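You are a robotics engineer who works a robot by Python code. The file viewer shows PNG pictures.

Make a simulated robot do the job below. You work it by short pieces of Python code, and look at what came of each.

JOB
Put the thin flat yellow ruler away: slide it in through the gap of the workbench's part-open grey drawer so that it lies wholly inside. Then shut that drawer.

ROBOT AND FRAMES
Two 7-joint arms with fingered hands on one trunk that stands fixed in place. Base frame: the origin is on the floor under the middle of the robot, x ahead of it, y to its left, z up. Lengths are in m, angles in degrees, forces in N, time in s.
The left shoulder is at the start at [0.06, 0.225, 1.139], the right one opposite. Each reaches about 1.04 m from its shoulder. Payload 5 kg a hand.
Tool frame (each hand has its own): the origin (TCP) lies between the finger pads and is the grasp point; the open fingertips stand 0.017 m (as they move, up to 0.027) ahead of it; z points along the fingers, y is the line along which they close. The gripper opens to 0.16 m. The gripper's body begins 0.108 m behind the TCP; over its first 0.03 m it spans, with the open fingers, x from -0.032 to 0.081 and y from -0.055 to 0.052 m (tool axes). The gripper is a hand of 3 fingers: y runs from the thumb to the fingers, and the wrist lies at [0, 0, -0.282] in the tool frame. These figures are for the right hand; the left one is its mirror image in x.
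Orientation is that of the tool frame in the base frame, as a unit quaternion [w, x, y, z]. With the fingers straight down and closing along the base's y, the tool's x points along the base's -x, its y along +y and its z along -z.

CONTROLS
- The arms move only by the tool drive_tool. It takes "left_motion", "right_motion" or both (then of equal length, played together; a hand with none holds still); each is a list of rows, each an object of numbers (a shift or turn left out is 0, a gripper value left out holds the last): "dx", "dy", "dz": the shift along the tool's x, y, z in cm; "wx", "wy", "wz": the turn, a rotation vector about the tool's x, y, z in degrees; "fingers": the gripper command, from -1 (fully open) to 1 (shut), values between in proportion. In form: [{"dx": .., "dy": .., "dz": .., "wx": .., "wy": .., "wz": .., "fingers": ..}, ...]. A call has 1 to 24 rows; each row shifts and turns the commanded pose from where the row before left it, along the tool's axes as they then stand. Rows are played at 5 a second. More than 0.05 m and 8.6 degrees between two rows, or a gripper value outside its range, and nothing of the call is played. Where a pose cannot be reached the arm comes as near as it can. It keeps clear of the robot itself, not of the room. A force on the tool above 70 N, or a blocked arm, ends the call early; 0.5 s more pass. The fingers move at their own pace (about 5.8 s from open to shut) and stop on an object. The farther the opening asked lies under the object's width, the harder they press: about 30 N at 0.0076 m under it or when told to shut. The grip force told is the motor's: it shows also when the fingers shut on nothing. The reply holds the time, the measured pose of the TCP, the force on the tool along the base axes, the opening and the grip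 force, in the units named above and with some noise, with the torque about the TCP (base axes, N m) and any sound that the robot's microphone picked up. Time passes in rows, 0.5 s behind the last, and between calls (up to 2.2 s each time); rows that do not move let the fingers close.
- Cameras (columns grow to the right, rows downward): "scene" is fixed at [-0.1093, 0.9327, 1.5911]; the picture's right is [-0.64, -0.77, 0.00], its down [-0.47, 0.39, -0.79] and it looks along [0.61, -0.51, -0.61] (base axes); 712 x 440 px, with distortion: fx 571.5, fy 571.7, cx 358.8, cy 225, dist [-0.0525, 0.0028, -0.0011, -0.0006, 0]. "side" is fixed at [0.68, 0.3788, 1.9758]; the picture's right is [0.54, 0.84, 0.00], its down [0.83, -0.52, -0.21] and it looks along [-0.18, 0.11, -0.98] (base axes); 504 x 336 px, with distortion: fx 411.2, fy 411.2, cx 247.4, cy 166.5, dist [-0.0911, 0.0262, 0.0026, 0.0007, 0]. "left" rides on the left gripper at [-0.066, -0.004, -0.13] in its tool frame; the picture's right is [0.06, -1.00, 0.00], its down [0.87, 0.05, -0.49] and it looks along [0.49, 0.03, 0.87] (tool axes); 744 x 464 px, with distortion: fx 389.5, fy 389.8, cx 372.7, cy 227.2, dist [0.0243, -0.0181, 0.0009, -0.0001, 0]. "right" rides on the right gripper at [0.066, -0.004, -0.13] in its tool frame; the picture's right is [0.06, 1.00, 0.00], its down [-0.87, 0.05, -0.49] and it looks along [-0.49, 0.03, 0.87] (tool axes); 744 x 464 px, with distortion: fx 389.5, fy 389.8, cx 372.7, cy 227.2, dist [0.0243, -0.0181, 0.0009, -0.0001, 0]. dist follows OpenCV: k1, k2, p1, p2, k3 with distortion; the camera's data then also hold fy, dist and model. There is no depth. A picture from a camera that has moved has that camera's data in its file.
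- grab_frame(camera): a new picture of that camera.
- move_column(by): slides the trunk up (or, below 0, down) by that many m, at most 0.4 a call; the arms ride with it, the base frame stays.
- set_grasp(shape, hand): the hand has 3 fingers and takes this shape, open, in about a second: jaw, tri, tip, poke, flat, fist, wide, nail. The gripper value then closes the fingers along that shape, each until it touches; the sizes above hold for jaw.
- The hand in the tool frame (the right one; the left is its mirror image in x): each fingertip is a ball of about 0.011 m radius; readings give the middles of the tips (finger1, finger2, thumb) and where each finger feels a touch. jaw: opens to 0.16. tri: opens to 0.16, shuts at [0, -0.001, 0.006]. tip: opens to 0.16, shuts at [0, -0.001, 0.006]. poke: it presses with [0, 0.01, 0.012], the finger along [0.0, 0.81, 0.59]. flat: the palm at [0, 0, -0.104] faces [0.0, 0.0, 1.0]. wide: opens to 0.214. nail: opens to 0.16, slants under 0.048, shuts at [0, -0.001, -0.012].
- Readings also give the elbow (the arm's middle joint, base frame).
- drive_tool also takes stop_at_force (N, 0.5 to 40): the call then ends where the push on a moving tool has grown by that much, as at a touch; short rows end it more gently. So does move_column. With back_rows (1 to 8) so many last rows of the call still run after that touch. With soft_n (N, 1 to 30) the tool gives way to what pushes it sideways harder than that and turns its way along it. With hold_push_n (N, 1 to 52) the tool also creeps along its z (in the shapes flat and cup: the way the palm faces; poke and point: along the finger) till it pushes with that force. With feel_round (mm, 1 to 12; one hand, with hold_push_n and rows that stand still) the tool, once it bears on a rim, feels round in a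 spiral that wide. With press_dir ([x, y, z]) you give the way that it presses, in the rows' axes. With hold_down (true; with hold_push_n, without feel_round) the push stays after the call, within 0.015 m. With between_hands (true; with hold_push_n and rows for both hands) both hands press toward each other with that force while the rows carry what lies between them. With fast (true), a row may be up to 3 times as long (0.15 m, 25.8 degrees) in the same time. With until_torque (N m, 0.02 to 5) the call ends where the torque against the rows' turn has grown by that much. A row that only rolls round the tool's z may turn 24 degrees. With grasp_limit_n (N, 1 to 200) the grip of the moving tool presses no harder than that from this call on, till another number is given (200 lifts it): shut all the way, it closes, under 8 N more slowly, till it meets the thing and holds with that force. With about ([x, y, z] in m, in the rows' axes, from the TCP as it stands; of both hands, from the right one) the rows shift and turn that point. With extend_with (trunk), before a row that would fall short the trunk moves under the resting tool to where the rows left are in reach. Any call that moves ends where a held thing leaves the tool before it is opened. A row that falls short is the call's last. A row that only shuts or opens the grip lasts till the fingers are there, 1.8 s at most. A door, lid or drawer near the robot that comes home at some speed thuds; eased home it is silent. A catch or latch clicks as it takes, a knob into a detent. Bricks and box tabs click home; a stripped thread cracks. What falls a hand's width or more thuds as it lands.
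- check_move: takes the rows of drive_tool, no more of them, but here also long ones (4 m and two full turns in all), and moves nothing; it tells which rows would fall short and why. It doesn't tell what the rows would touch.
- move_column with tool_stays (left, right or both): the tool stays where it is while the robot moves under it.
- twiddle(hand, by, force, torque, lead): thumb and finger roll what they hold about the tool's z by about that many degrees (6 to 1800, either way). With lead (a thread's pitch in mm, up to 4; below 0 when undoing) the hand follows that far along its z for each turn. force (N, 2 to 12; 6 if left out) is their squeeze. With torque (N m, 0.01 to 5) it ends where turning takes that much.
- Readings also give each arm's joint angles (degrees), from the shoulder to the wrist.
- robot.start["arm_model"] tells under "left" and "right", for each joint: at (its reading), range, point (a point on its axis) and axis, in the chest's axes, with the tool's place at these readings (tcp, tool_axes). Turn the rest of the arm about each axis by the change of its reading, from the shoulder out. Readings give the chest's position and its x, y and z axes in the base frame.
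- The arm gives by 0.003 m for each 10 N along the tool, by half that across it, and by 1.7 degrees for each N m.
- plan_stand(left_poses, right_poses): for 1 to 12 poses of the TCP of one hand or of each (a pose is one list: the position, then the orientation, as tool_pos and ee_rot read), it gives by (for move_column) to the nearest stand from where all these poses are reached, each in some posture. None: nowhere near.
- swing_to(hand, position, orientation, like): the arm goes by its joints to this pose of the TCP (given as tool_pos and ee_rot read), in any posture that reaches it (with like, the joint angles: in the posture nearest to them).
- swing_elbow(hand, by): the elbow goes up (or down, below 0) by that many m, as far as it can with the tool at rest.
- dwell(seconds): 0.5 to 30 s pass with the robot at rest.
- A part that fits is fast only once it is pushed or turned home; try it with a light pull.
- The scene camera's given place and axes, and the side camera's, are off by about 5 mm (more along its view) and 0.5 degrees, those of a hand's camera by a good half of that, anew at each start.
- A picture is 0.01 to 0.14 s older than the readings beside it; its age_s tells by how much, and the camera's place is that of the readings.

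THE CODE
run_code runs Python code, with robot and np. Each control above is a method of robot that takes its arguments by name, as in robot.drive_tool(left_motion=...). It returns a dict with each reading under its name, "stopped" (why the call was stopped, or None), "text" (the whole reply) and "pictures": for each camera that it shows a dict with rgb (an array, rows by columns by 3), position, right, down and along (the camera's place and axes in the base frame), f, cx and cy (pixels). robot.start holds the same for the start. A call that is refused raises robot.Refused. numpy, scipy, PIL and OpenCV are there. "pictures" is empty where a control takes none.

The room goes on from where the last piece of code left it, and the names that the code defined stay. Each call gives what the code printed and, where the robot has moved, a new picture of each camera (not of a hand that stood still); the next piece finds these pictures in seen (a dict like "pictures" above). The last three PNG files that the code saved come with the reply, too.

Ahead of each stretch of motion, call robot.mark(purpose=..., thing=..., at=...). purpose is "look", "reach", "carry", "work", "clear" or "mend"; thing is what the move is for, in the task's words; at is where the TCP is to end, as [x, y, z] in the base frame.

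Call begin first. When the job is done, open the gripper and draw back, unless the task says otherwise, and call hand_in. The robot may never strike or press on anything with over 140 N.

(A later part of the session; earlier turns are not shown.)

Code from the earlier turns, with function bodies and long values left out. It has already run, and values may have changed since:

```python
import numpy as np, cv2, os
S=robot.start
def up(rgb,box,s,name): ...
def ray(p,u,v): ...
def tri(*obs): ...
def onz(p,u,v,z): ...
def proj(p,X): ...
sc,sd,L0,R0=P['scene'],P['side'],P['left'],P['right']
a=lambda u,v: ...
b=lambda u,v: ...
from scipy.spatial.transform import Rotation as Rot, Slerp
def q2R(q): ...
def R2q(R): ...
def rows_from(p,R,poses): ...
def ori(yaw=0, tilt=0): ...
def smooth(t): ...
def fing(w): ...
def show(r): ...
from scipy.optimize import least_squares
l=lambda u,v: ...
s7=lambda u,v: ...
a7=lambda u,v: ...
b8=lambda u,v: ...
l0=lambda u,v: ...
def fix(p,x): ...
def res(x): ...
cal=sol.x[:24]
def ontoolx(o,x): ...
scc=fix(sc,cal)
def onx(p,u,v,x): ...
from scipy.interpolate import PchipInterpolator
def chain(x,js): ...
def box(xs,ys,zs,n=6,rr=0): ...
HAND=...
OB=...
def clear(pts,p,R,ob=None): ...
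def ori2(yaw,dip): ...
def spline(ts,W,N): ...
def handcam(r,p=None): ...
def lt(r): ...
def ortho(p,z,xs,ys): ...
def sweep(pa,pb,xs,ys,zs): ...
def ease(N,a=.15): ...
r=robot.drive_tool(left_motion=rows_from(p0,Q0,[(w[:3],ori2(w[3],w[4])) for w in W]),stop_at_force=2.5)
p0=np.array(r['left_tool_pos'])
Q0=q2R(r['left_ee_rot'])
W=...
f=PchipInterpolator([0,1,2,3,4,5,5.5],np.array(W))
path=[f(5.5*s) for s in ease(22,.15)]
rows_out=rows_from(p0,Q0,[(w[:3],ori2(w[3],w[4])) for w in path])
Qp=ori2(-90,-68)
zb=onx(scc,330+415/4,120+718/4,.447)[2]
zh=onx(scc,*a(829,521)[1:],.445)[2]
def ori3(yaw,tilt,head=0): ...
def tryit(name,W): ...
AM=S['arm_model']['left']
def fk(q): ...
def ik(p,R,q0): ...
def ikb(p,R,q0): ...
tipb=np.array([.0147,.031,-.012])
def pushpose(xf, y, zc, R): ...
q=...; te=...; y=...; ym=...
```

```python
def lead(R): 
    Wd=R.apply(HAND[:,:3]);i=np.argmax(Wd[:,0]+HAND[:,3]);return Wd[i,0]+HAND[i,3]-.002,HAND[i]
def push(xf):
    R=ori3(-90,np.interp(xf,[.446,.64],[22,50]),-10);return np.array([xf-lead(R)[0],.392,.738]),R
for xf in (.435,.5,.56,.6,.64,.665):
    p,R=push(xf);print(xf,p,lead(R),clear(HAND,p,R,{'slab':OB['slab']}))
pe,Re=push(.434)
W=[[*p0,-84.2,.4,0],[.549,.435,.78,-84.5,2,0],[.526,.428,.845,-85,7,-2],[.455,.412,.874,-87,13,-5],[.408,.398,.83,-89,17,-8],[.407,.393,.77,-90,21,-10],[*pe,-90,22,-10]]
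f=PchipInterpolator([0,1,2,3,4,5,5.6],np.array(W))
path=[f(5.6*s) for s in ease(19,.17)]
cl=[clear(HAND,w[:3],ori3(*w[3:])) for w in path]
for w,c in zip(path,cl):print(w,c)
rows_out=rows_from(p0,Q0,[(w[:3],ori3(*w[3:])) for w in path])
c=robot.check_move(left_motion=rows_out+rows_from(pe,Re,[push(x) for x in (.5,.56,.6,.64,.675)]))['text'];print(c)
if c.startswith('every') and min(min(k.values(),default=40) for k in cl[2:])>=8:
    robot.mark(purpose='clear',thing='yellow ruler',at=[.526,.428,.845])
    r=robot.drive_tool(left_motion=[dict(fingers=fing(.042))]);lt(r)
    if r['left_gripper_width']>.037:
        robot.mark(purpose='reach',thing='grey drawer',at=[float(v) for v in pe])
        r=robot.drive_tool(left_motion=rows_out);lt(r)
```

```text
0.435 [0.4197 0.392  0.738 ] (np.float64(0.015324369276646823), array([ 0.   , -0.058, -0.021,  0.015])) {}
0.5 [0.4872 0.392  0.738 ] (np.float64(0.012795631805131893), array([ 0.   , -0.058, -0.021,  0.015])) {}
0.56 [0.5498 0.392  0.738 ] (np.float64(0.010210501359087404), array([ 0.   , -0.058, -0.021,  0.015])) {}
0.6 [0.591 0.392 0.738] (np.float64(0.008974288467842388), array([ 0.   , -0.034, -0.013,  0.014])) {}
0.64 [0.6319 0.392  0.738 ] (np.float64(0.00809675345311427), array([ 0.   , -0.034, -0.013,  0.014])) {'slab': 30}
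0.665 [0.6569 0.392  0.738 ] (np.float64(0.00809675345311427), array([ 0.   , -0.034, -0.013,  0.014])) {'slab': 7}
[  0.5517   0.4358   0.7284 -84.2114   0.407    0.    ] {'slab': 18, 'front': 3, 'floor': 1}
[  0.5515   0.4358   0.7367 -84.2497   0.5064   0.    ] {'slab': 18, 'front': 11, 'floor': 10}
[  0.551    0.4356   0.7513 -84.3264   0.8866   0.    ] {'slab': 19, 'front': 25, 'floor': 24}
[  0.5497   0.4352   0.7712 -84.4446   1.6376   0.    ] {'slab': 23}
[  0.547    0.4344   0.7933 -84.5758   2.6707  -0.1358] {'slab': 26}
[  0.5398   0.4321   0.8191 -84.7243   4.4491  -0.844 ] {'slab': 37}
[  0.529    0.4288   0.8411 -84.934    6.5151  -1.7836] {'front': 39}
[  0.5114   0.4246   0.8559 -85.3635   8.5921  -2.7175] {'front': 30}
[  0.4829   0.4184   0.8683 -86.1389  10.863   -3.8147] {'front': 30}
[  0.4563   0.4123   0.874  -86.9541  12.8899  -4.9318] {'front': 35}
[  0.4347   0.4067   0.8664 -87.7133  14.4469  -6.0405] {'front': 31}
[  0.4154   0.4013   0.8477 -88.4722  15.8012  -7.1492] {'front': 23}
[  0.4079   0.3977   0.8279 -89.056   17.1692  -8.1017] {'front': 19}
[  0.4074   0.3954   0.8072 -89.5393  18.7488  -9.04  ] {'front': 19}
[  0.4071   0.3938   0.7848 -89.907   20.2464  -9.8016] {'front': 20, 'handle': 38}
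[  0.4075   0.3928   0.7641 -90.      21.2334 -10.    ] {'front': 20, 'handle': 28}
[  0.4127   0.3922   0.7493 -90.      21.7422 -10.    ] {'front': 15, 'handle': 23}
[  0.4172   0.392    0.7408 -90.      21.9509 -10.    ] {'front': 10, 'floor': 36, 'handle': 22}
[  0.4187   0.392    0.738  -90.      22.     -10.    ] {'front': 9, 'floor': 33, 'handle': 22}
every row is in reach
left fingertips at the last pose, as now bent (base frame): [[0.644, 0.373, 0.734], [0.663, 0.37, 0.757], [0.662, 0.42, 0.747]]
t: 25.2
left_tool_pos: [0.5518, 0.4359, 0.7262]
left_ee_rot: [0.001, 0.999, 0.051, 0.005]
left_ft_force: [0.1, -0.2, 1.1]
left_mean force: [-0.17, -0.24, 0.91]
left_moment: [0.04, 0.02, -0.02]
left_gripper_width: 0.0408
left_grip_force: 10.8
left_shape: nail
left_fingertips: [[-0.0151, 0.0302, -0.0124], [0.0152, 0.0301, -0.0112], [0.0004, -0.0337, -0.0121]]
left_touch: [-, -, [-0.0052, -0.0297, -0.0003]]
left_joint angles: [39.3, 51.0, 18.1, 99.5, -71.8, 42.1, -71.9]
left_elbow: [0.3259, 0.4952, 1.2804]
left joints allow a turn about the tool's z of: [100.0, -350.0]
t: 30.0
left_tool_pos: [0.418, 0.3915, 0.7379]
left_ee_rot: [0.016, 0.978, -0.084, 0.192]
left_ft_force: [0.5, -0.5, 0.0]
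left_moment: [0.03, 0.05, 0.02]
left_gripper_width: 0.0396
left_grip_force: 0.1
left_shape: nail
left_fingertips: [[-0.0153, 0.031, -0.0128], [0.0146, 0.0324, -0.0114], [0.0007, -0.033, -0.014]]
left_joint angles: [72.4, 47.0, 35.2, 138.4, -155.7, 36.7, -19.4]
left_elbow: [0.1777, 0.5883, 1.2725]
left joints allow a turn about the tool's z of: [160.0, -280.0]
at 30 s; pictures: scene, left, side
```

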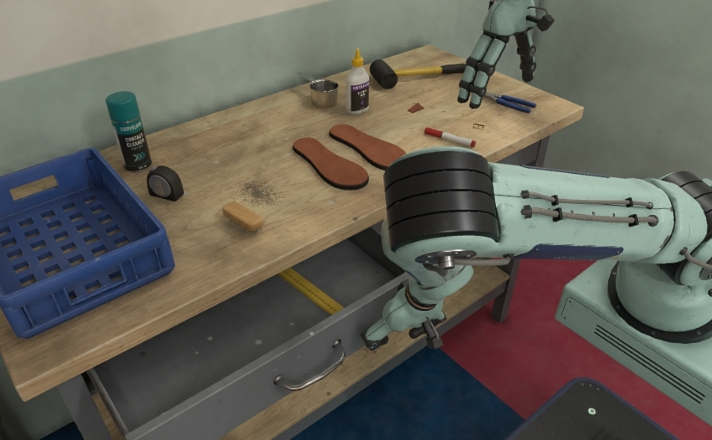

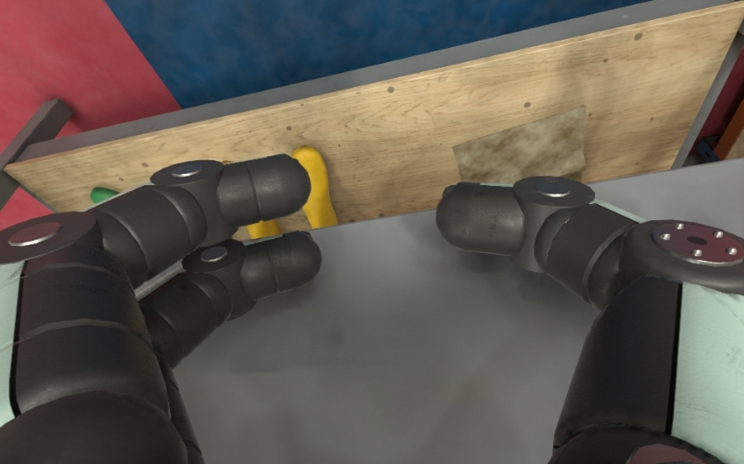

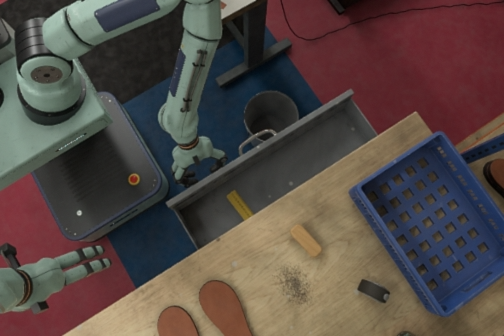

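```python
sdc=fix(sd,cal);L6=handcam(r,seen['left'])
print('ruler on floor plane: side',onz(sdc,231,193,.729),onz(sdc,248,216,.729),'scene',onz(scc,337,310,.729),onz(scc,286,271,.729))
print('panel bottom',onx(L6,380,218,.446))
up(seen['scene']['rgb'],(230,230,460,370),5,'a.png')
p0=np.array(r['left_tool_pos']);Q0=q2R(r['left_ee_rot'])
def push(xf):
    R=ori3(-90,np.interp(xf,[.44,.645],[22,55]),-10);return np.array([xf-lead(R)[0],.392,np.interp(xf,[.44,.645],[.738,.735])]),R
for xf in (.6,.64,.665,.672):print(xf,clear(HAND,*push(xf),{'slab':OB['slab']}))
xs=.434+(.642-.434)*ease(20,.25)
rows=rows_from(p0,Q0,[push(x) for x in xs])
c=robot.check_move(left_motion=rows+rows_from(*push(xs[-1]),[push(.675)]))['text'];print(c)
if c.startswith('every'):
    robot.mark(purpose='work',thing='grey drawer',at=[.655,.392,.735])
    r=robot.drive_tool(left_motion=rows);lt(r)
```

```text
ruler on floor plane: side [0.5089 0.4314 0.729 ] [0.5958 0.4382 0.729 ] scene [0.5501 0.4326 0.729 ] [0.7166 0.4471 0.729 ]
panel bottom [0.446  0.3874 0.7186]
0.6 {}
0.64 {'slab': 38}
0.665 {'slab': 18}
0.672 {'slab': 14}
every row is in reach
left fingertips at the last pose, as now bent (base frame): [[0.644, 0.364, 0.729], [0.662, 0.36, 0.753], [0.663, 0.426, 0.742]]
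t: 34.4
left_tool_pos: [0.6355, 0.3921, 0.7357]
left_ee_rot: [0.04, 0.886, -0.077, 0.455]
left_ft_force: [-2.7, -1.1, -1.3]
left_moment: [-0.03, -0.02, 0.11]
left_gripper_width: 0.0412
left_grip_force: 0.1
left_shape: nail
left_fingertips: [[-0.0153, 0.031, -0.0128], [0.015, 0.0316, -0.0123], [-0.0009, -0.0327, -0.0141]]
left_touch: [-, -, [0.0074, -0.0346, -0.003]]
left_joint angles: [89.7, 93.1, 68.1, 115.2, -164.0, 39.9, -58.2]
left_elbow: [0.1006, 0.5845, 0.9692]
left joints allow a turn about the tool's z of: [110.0, -270.0]
at 34 s; pictures: scene, left, side, a.png
```

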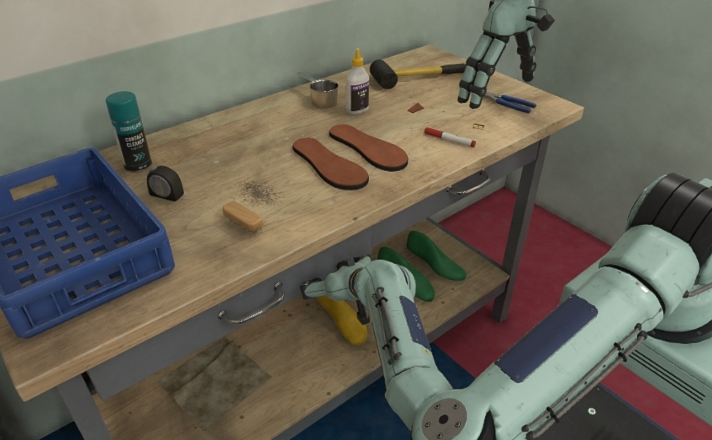

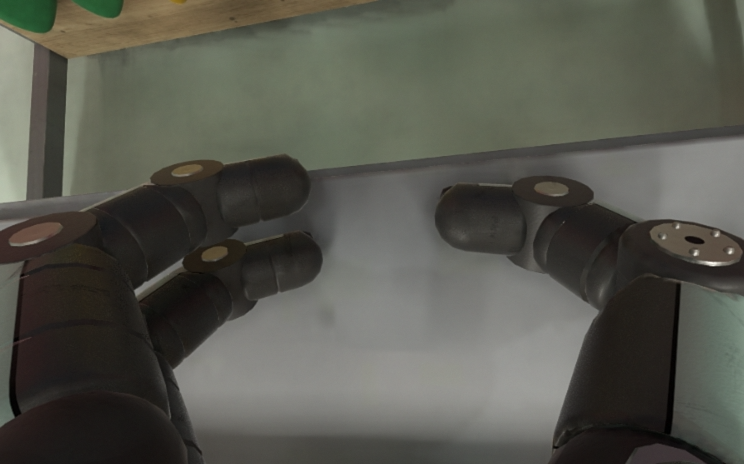

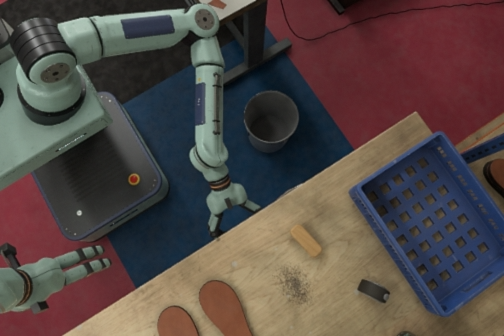

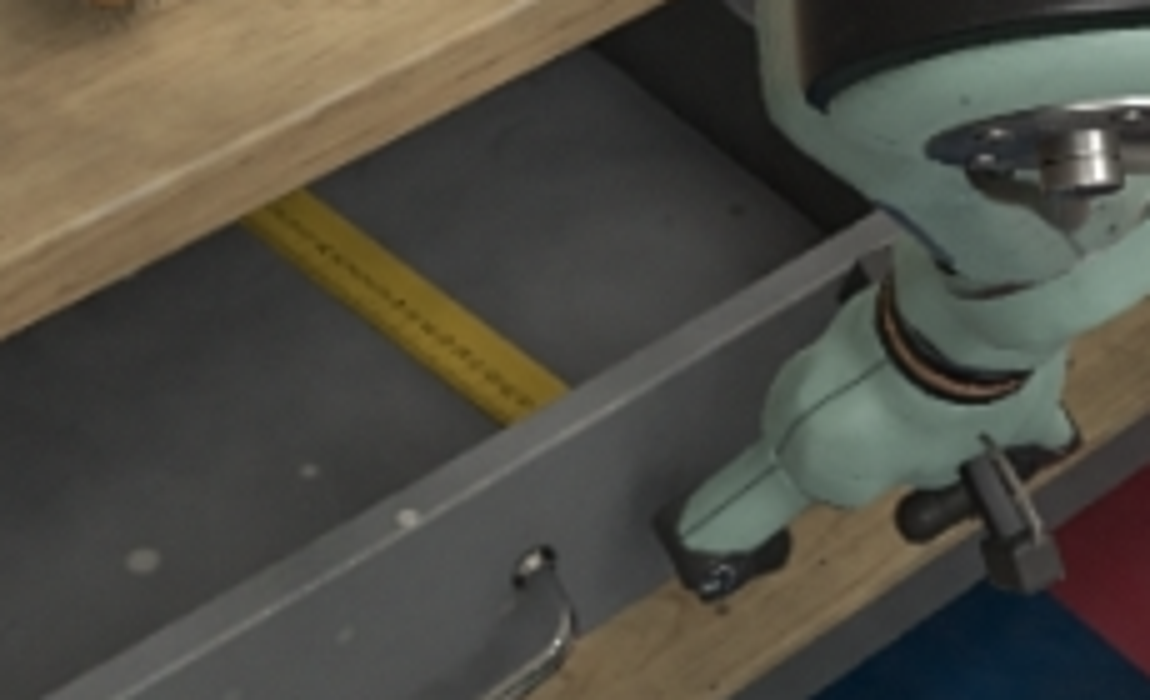

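```python
p0=np.array(r['left_tool_pos']);Q0=q2R(r['left_ee_rot'])
ds=np.cumsum([.004,.004,.004]+[.002]*9)
r=robot.drive_tool(left_motion=rows_from(p0,Q0,[(p0+[d,0,0],Q0) for d in ds]),stop_at_force=8);lt(r)
pic=robot.grab_frame(camera='scene')['pictures']['scene']
up(np.clip(pic['rgb']*1.7,0,255).astype(np.uint8),(50,130,570,440),3,'a.png')
```

```text
t: 37.3
left_tool_pos: [0.6578, 0.3931, 0.7349]
left_ee_rot: [0.04, 0.887, -0.076, 0.455]
left_ft_force: [-4.5, 0.9, 0.5]
left_moment: [0.02, -0.03, 0.16]
left_gripper_width: 0.0412
left_grip_force: 0.1
left_shape: nail
left_fingertips: [[-0.0153, 0.031, -0.0128], [0.015, 0.0316, -0.0123], [0.0004, -0.0326, -0.0131]]
left_touch: [-, -, [0.007, -0.0351, -0.003]]
left_joint angles: [86.4, 92.9, 68.4, 111.7, -162.5, 39.1, -57.8]
left_elbow: [0.1209, 0.5883, 0.9688]
left joints allow a turn about the tool's z of: [120.0, -270.0]
heard: click
stopped in row 12 (left hand): the force on the tool changed by as much as was asked; the commanded pose now lies on the row's line, as far along as the tool got
at 37 s; pictures: scene, left, side, a.png
```

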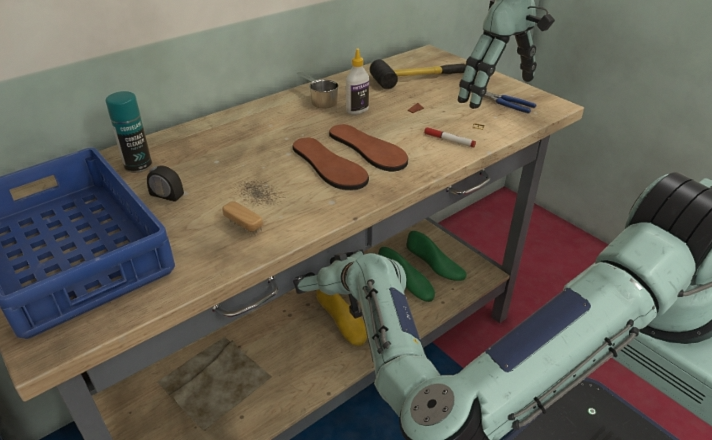

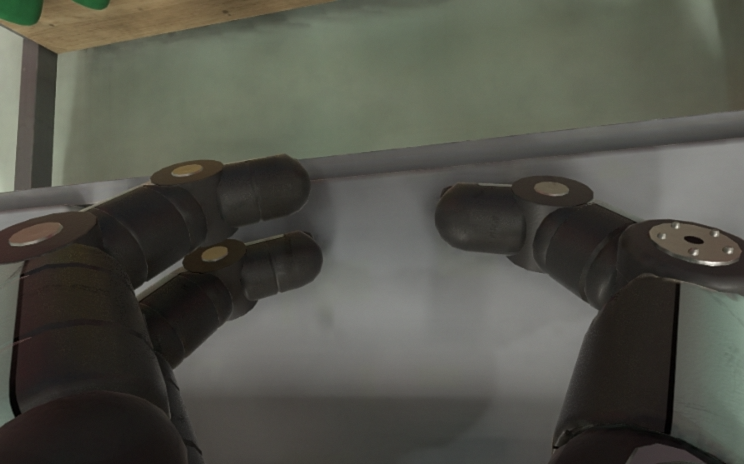

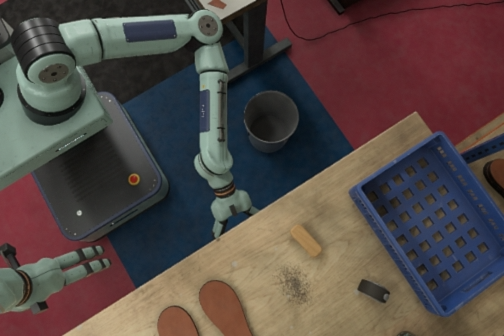

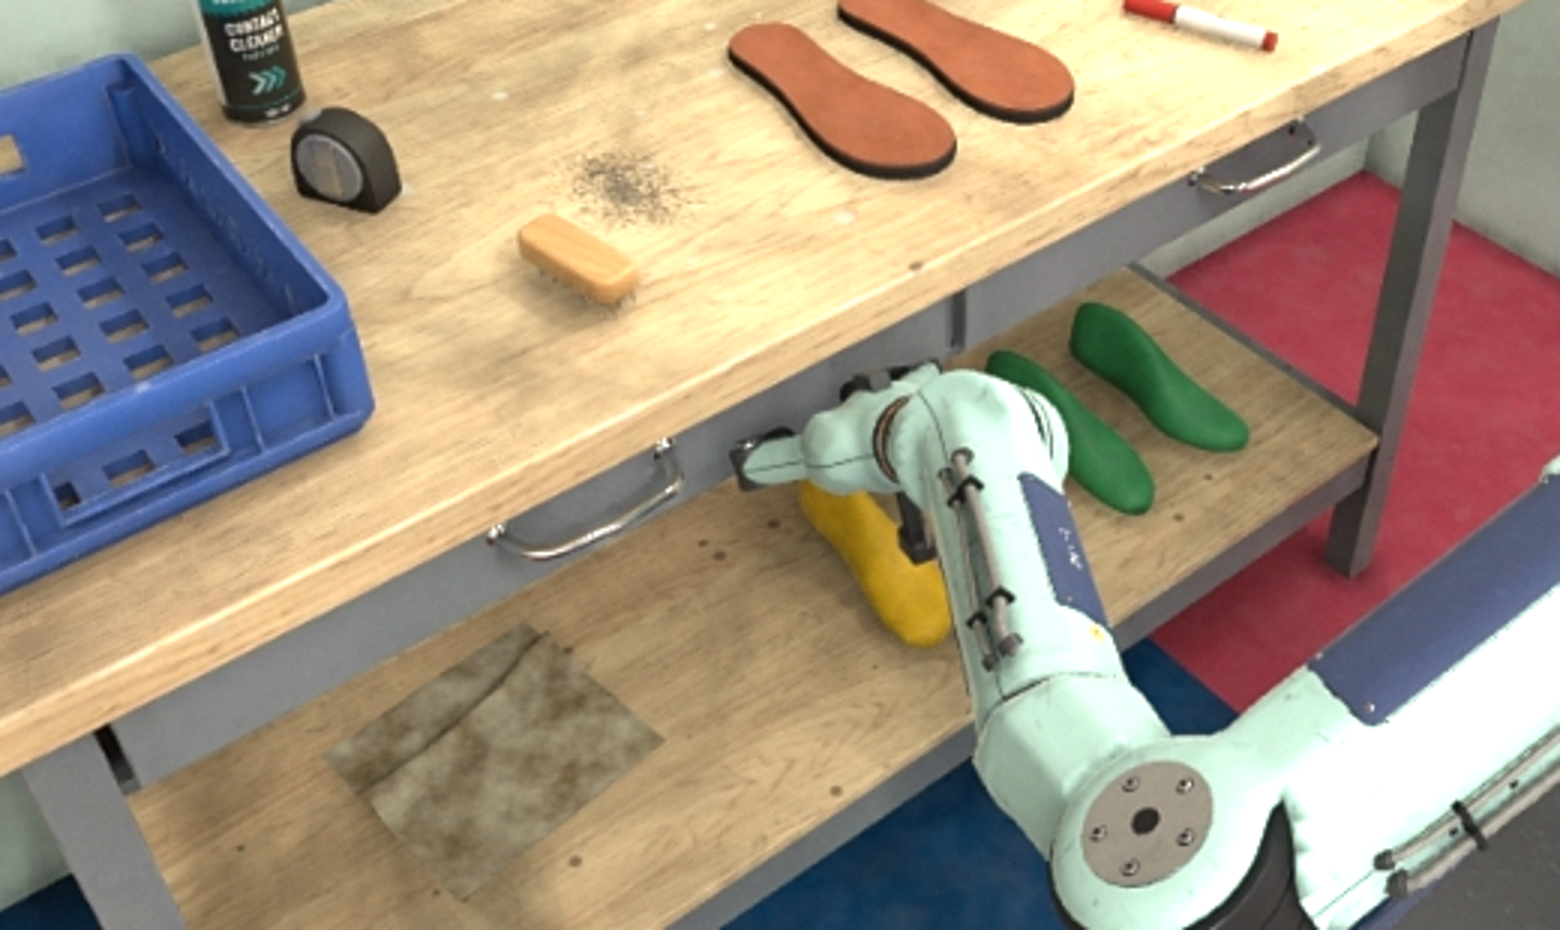

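```python
p0=np.array(r['left_tool_pos']);Q0=q2R(r['left_ee_rot'])
p1=np.array([.535,.405,.745]);Q1=ori3(-90,42,-12)
sl=Slerp([0,1],Rot.concatenate([Q0,Q1]))
poses=[(p0+(p1-p0)*s*np.array([1,1,s]),sl(min(1,s)**1.3),-1 if s>.25 else None) for s in ease(12,.25)]
print([clear(HAND,p,R,{'slab':OB['slab']}) for p,R,_ in poses])
rows=rows_from(p0,Q0,poses)+[dict(fingers=-1)]*9
c=robot.check_move(left_motion=rows)['text'];print(c)
if c.startswith('every'):
    robot.mark(purpose='clear',thing='grey drawer',at=[float(v) for v in p1])
    r=robot.drive_tool(left_motion=rows);lt(r)
    pic2=robot.grab_frame(camera='scene')['pictures']['scene']
    up(np.clip(pic2['rgb']*1.7,0,255).astype(np.uint8),(50,130,570,440),3,'a.png')
    print('handle feet',onz(scc,50+497/3,130+533/3,zh),onz(scc,50+664/3,130+448/3,zh))
    g=lambda p:cv2.cvtColor(p['rgb'],cv2.COLOR_RGB2GRAY)[272:322,208:282].astype(np.float32)
    print('shift since the click (px)',cv2.phaseCorrelate(g(pic),g(pic2)),np.abs(g(pic)-g(pic2)).mean())
```

```text
[{'slab': 19}, {'slab': 23}, {'slab': 31}, {}, {}, {}, {}, {}, {}, {}, {}, {}]
every row is in reach
left fingertips at the last pose, as now bent (base frame): [[0.511, 0.378, 0.743], [0.533, 0.373, 0.763], [0.535, 0.438, 0.754]]
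t: 41.7
left_tool_pos: [0.5362, 0.4035, 0.7436]
left_ee_rot: [0.037, 0.927, -0.101, 0.359]
left_ft_force: [0.1, -0.3, 0.4]
left_mean force: [0.15, -0.05, -0.1]
left_moment: [0.01, 0.0, 0.0]
left_gripper_width: 0.1594
left_grip_force: 0.0
left_shape: nail
left_fingertips: [[-0.0155, 0.0906, 0.0058], [0.0152, 0.0914, 0.0072], [0.0003, -0.0911, 0.005]]
left_joint angles: [94.6, 78.3, 64.6, 127.0, -153.4, 44.7, -59.6]
left_elbow: [0.0612, 0.6197, 1.0591]
left joints allow a turn about the tool's z of: [140.0, -280.0]
handle feet [0.6649 0.6429 0.7812] [0.6644 0.5142 0.7812]
shift since the click (px) ((0.7977800033749745, -0.18555928812513756), 0.960653700129191) 1.6078378
at 42 s; pictures: scene, left, side, a.png
```

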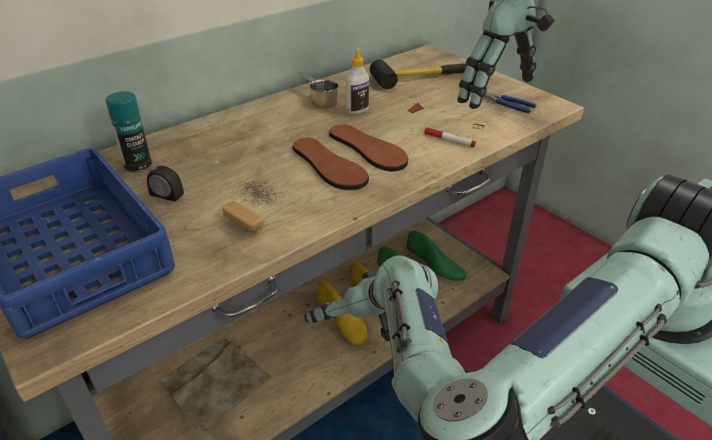

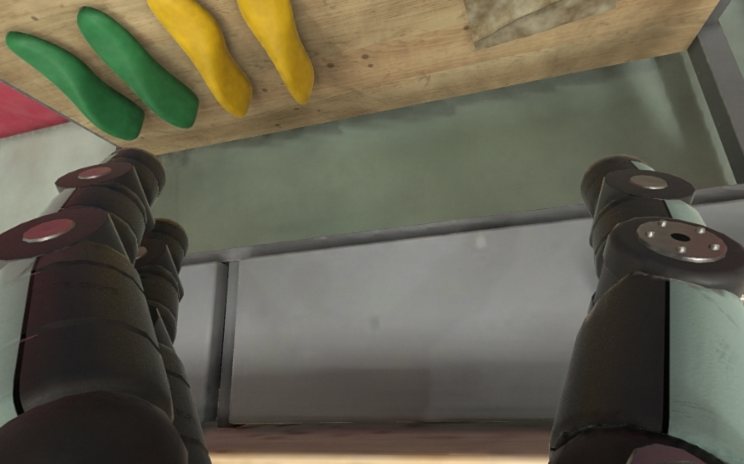

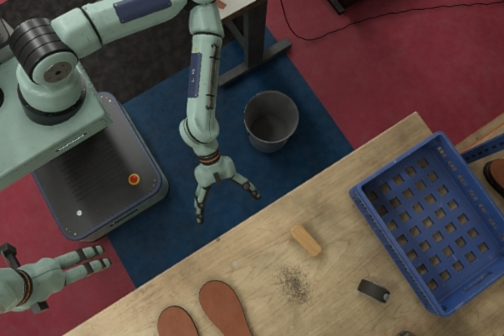

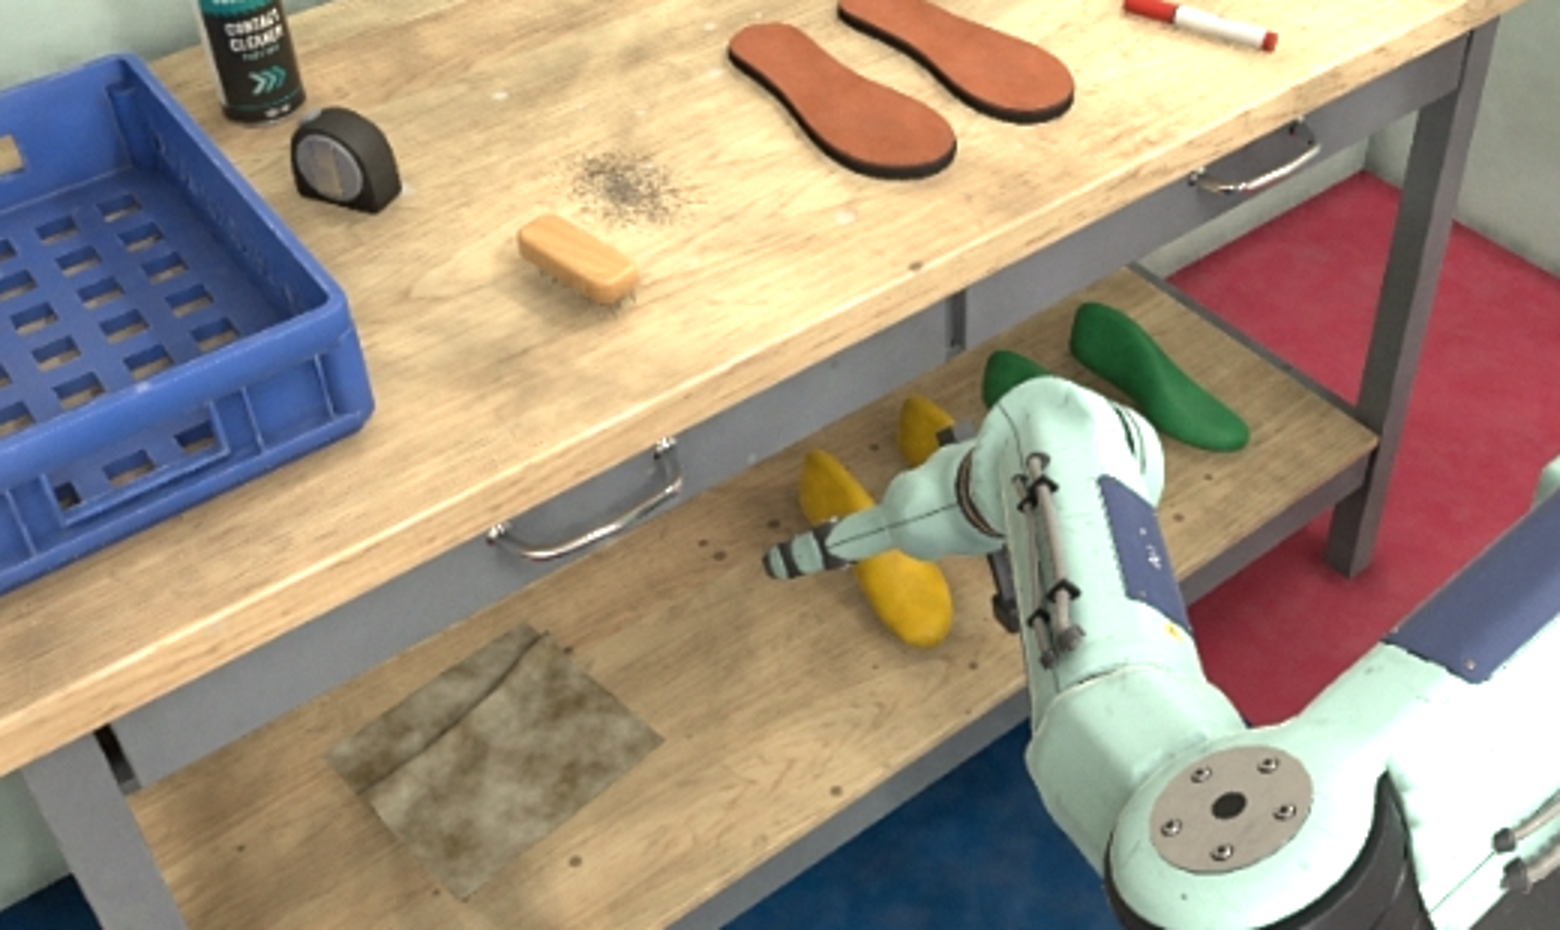

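Request:
hand_in()

```text
Handed in.
```

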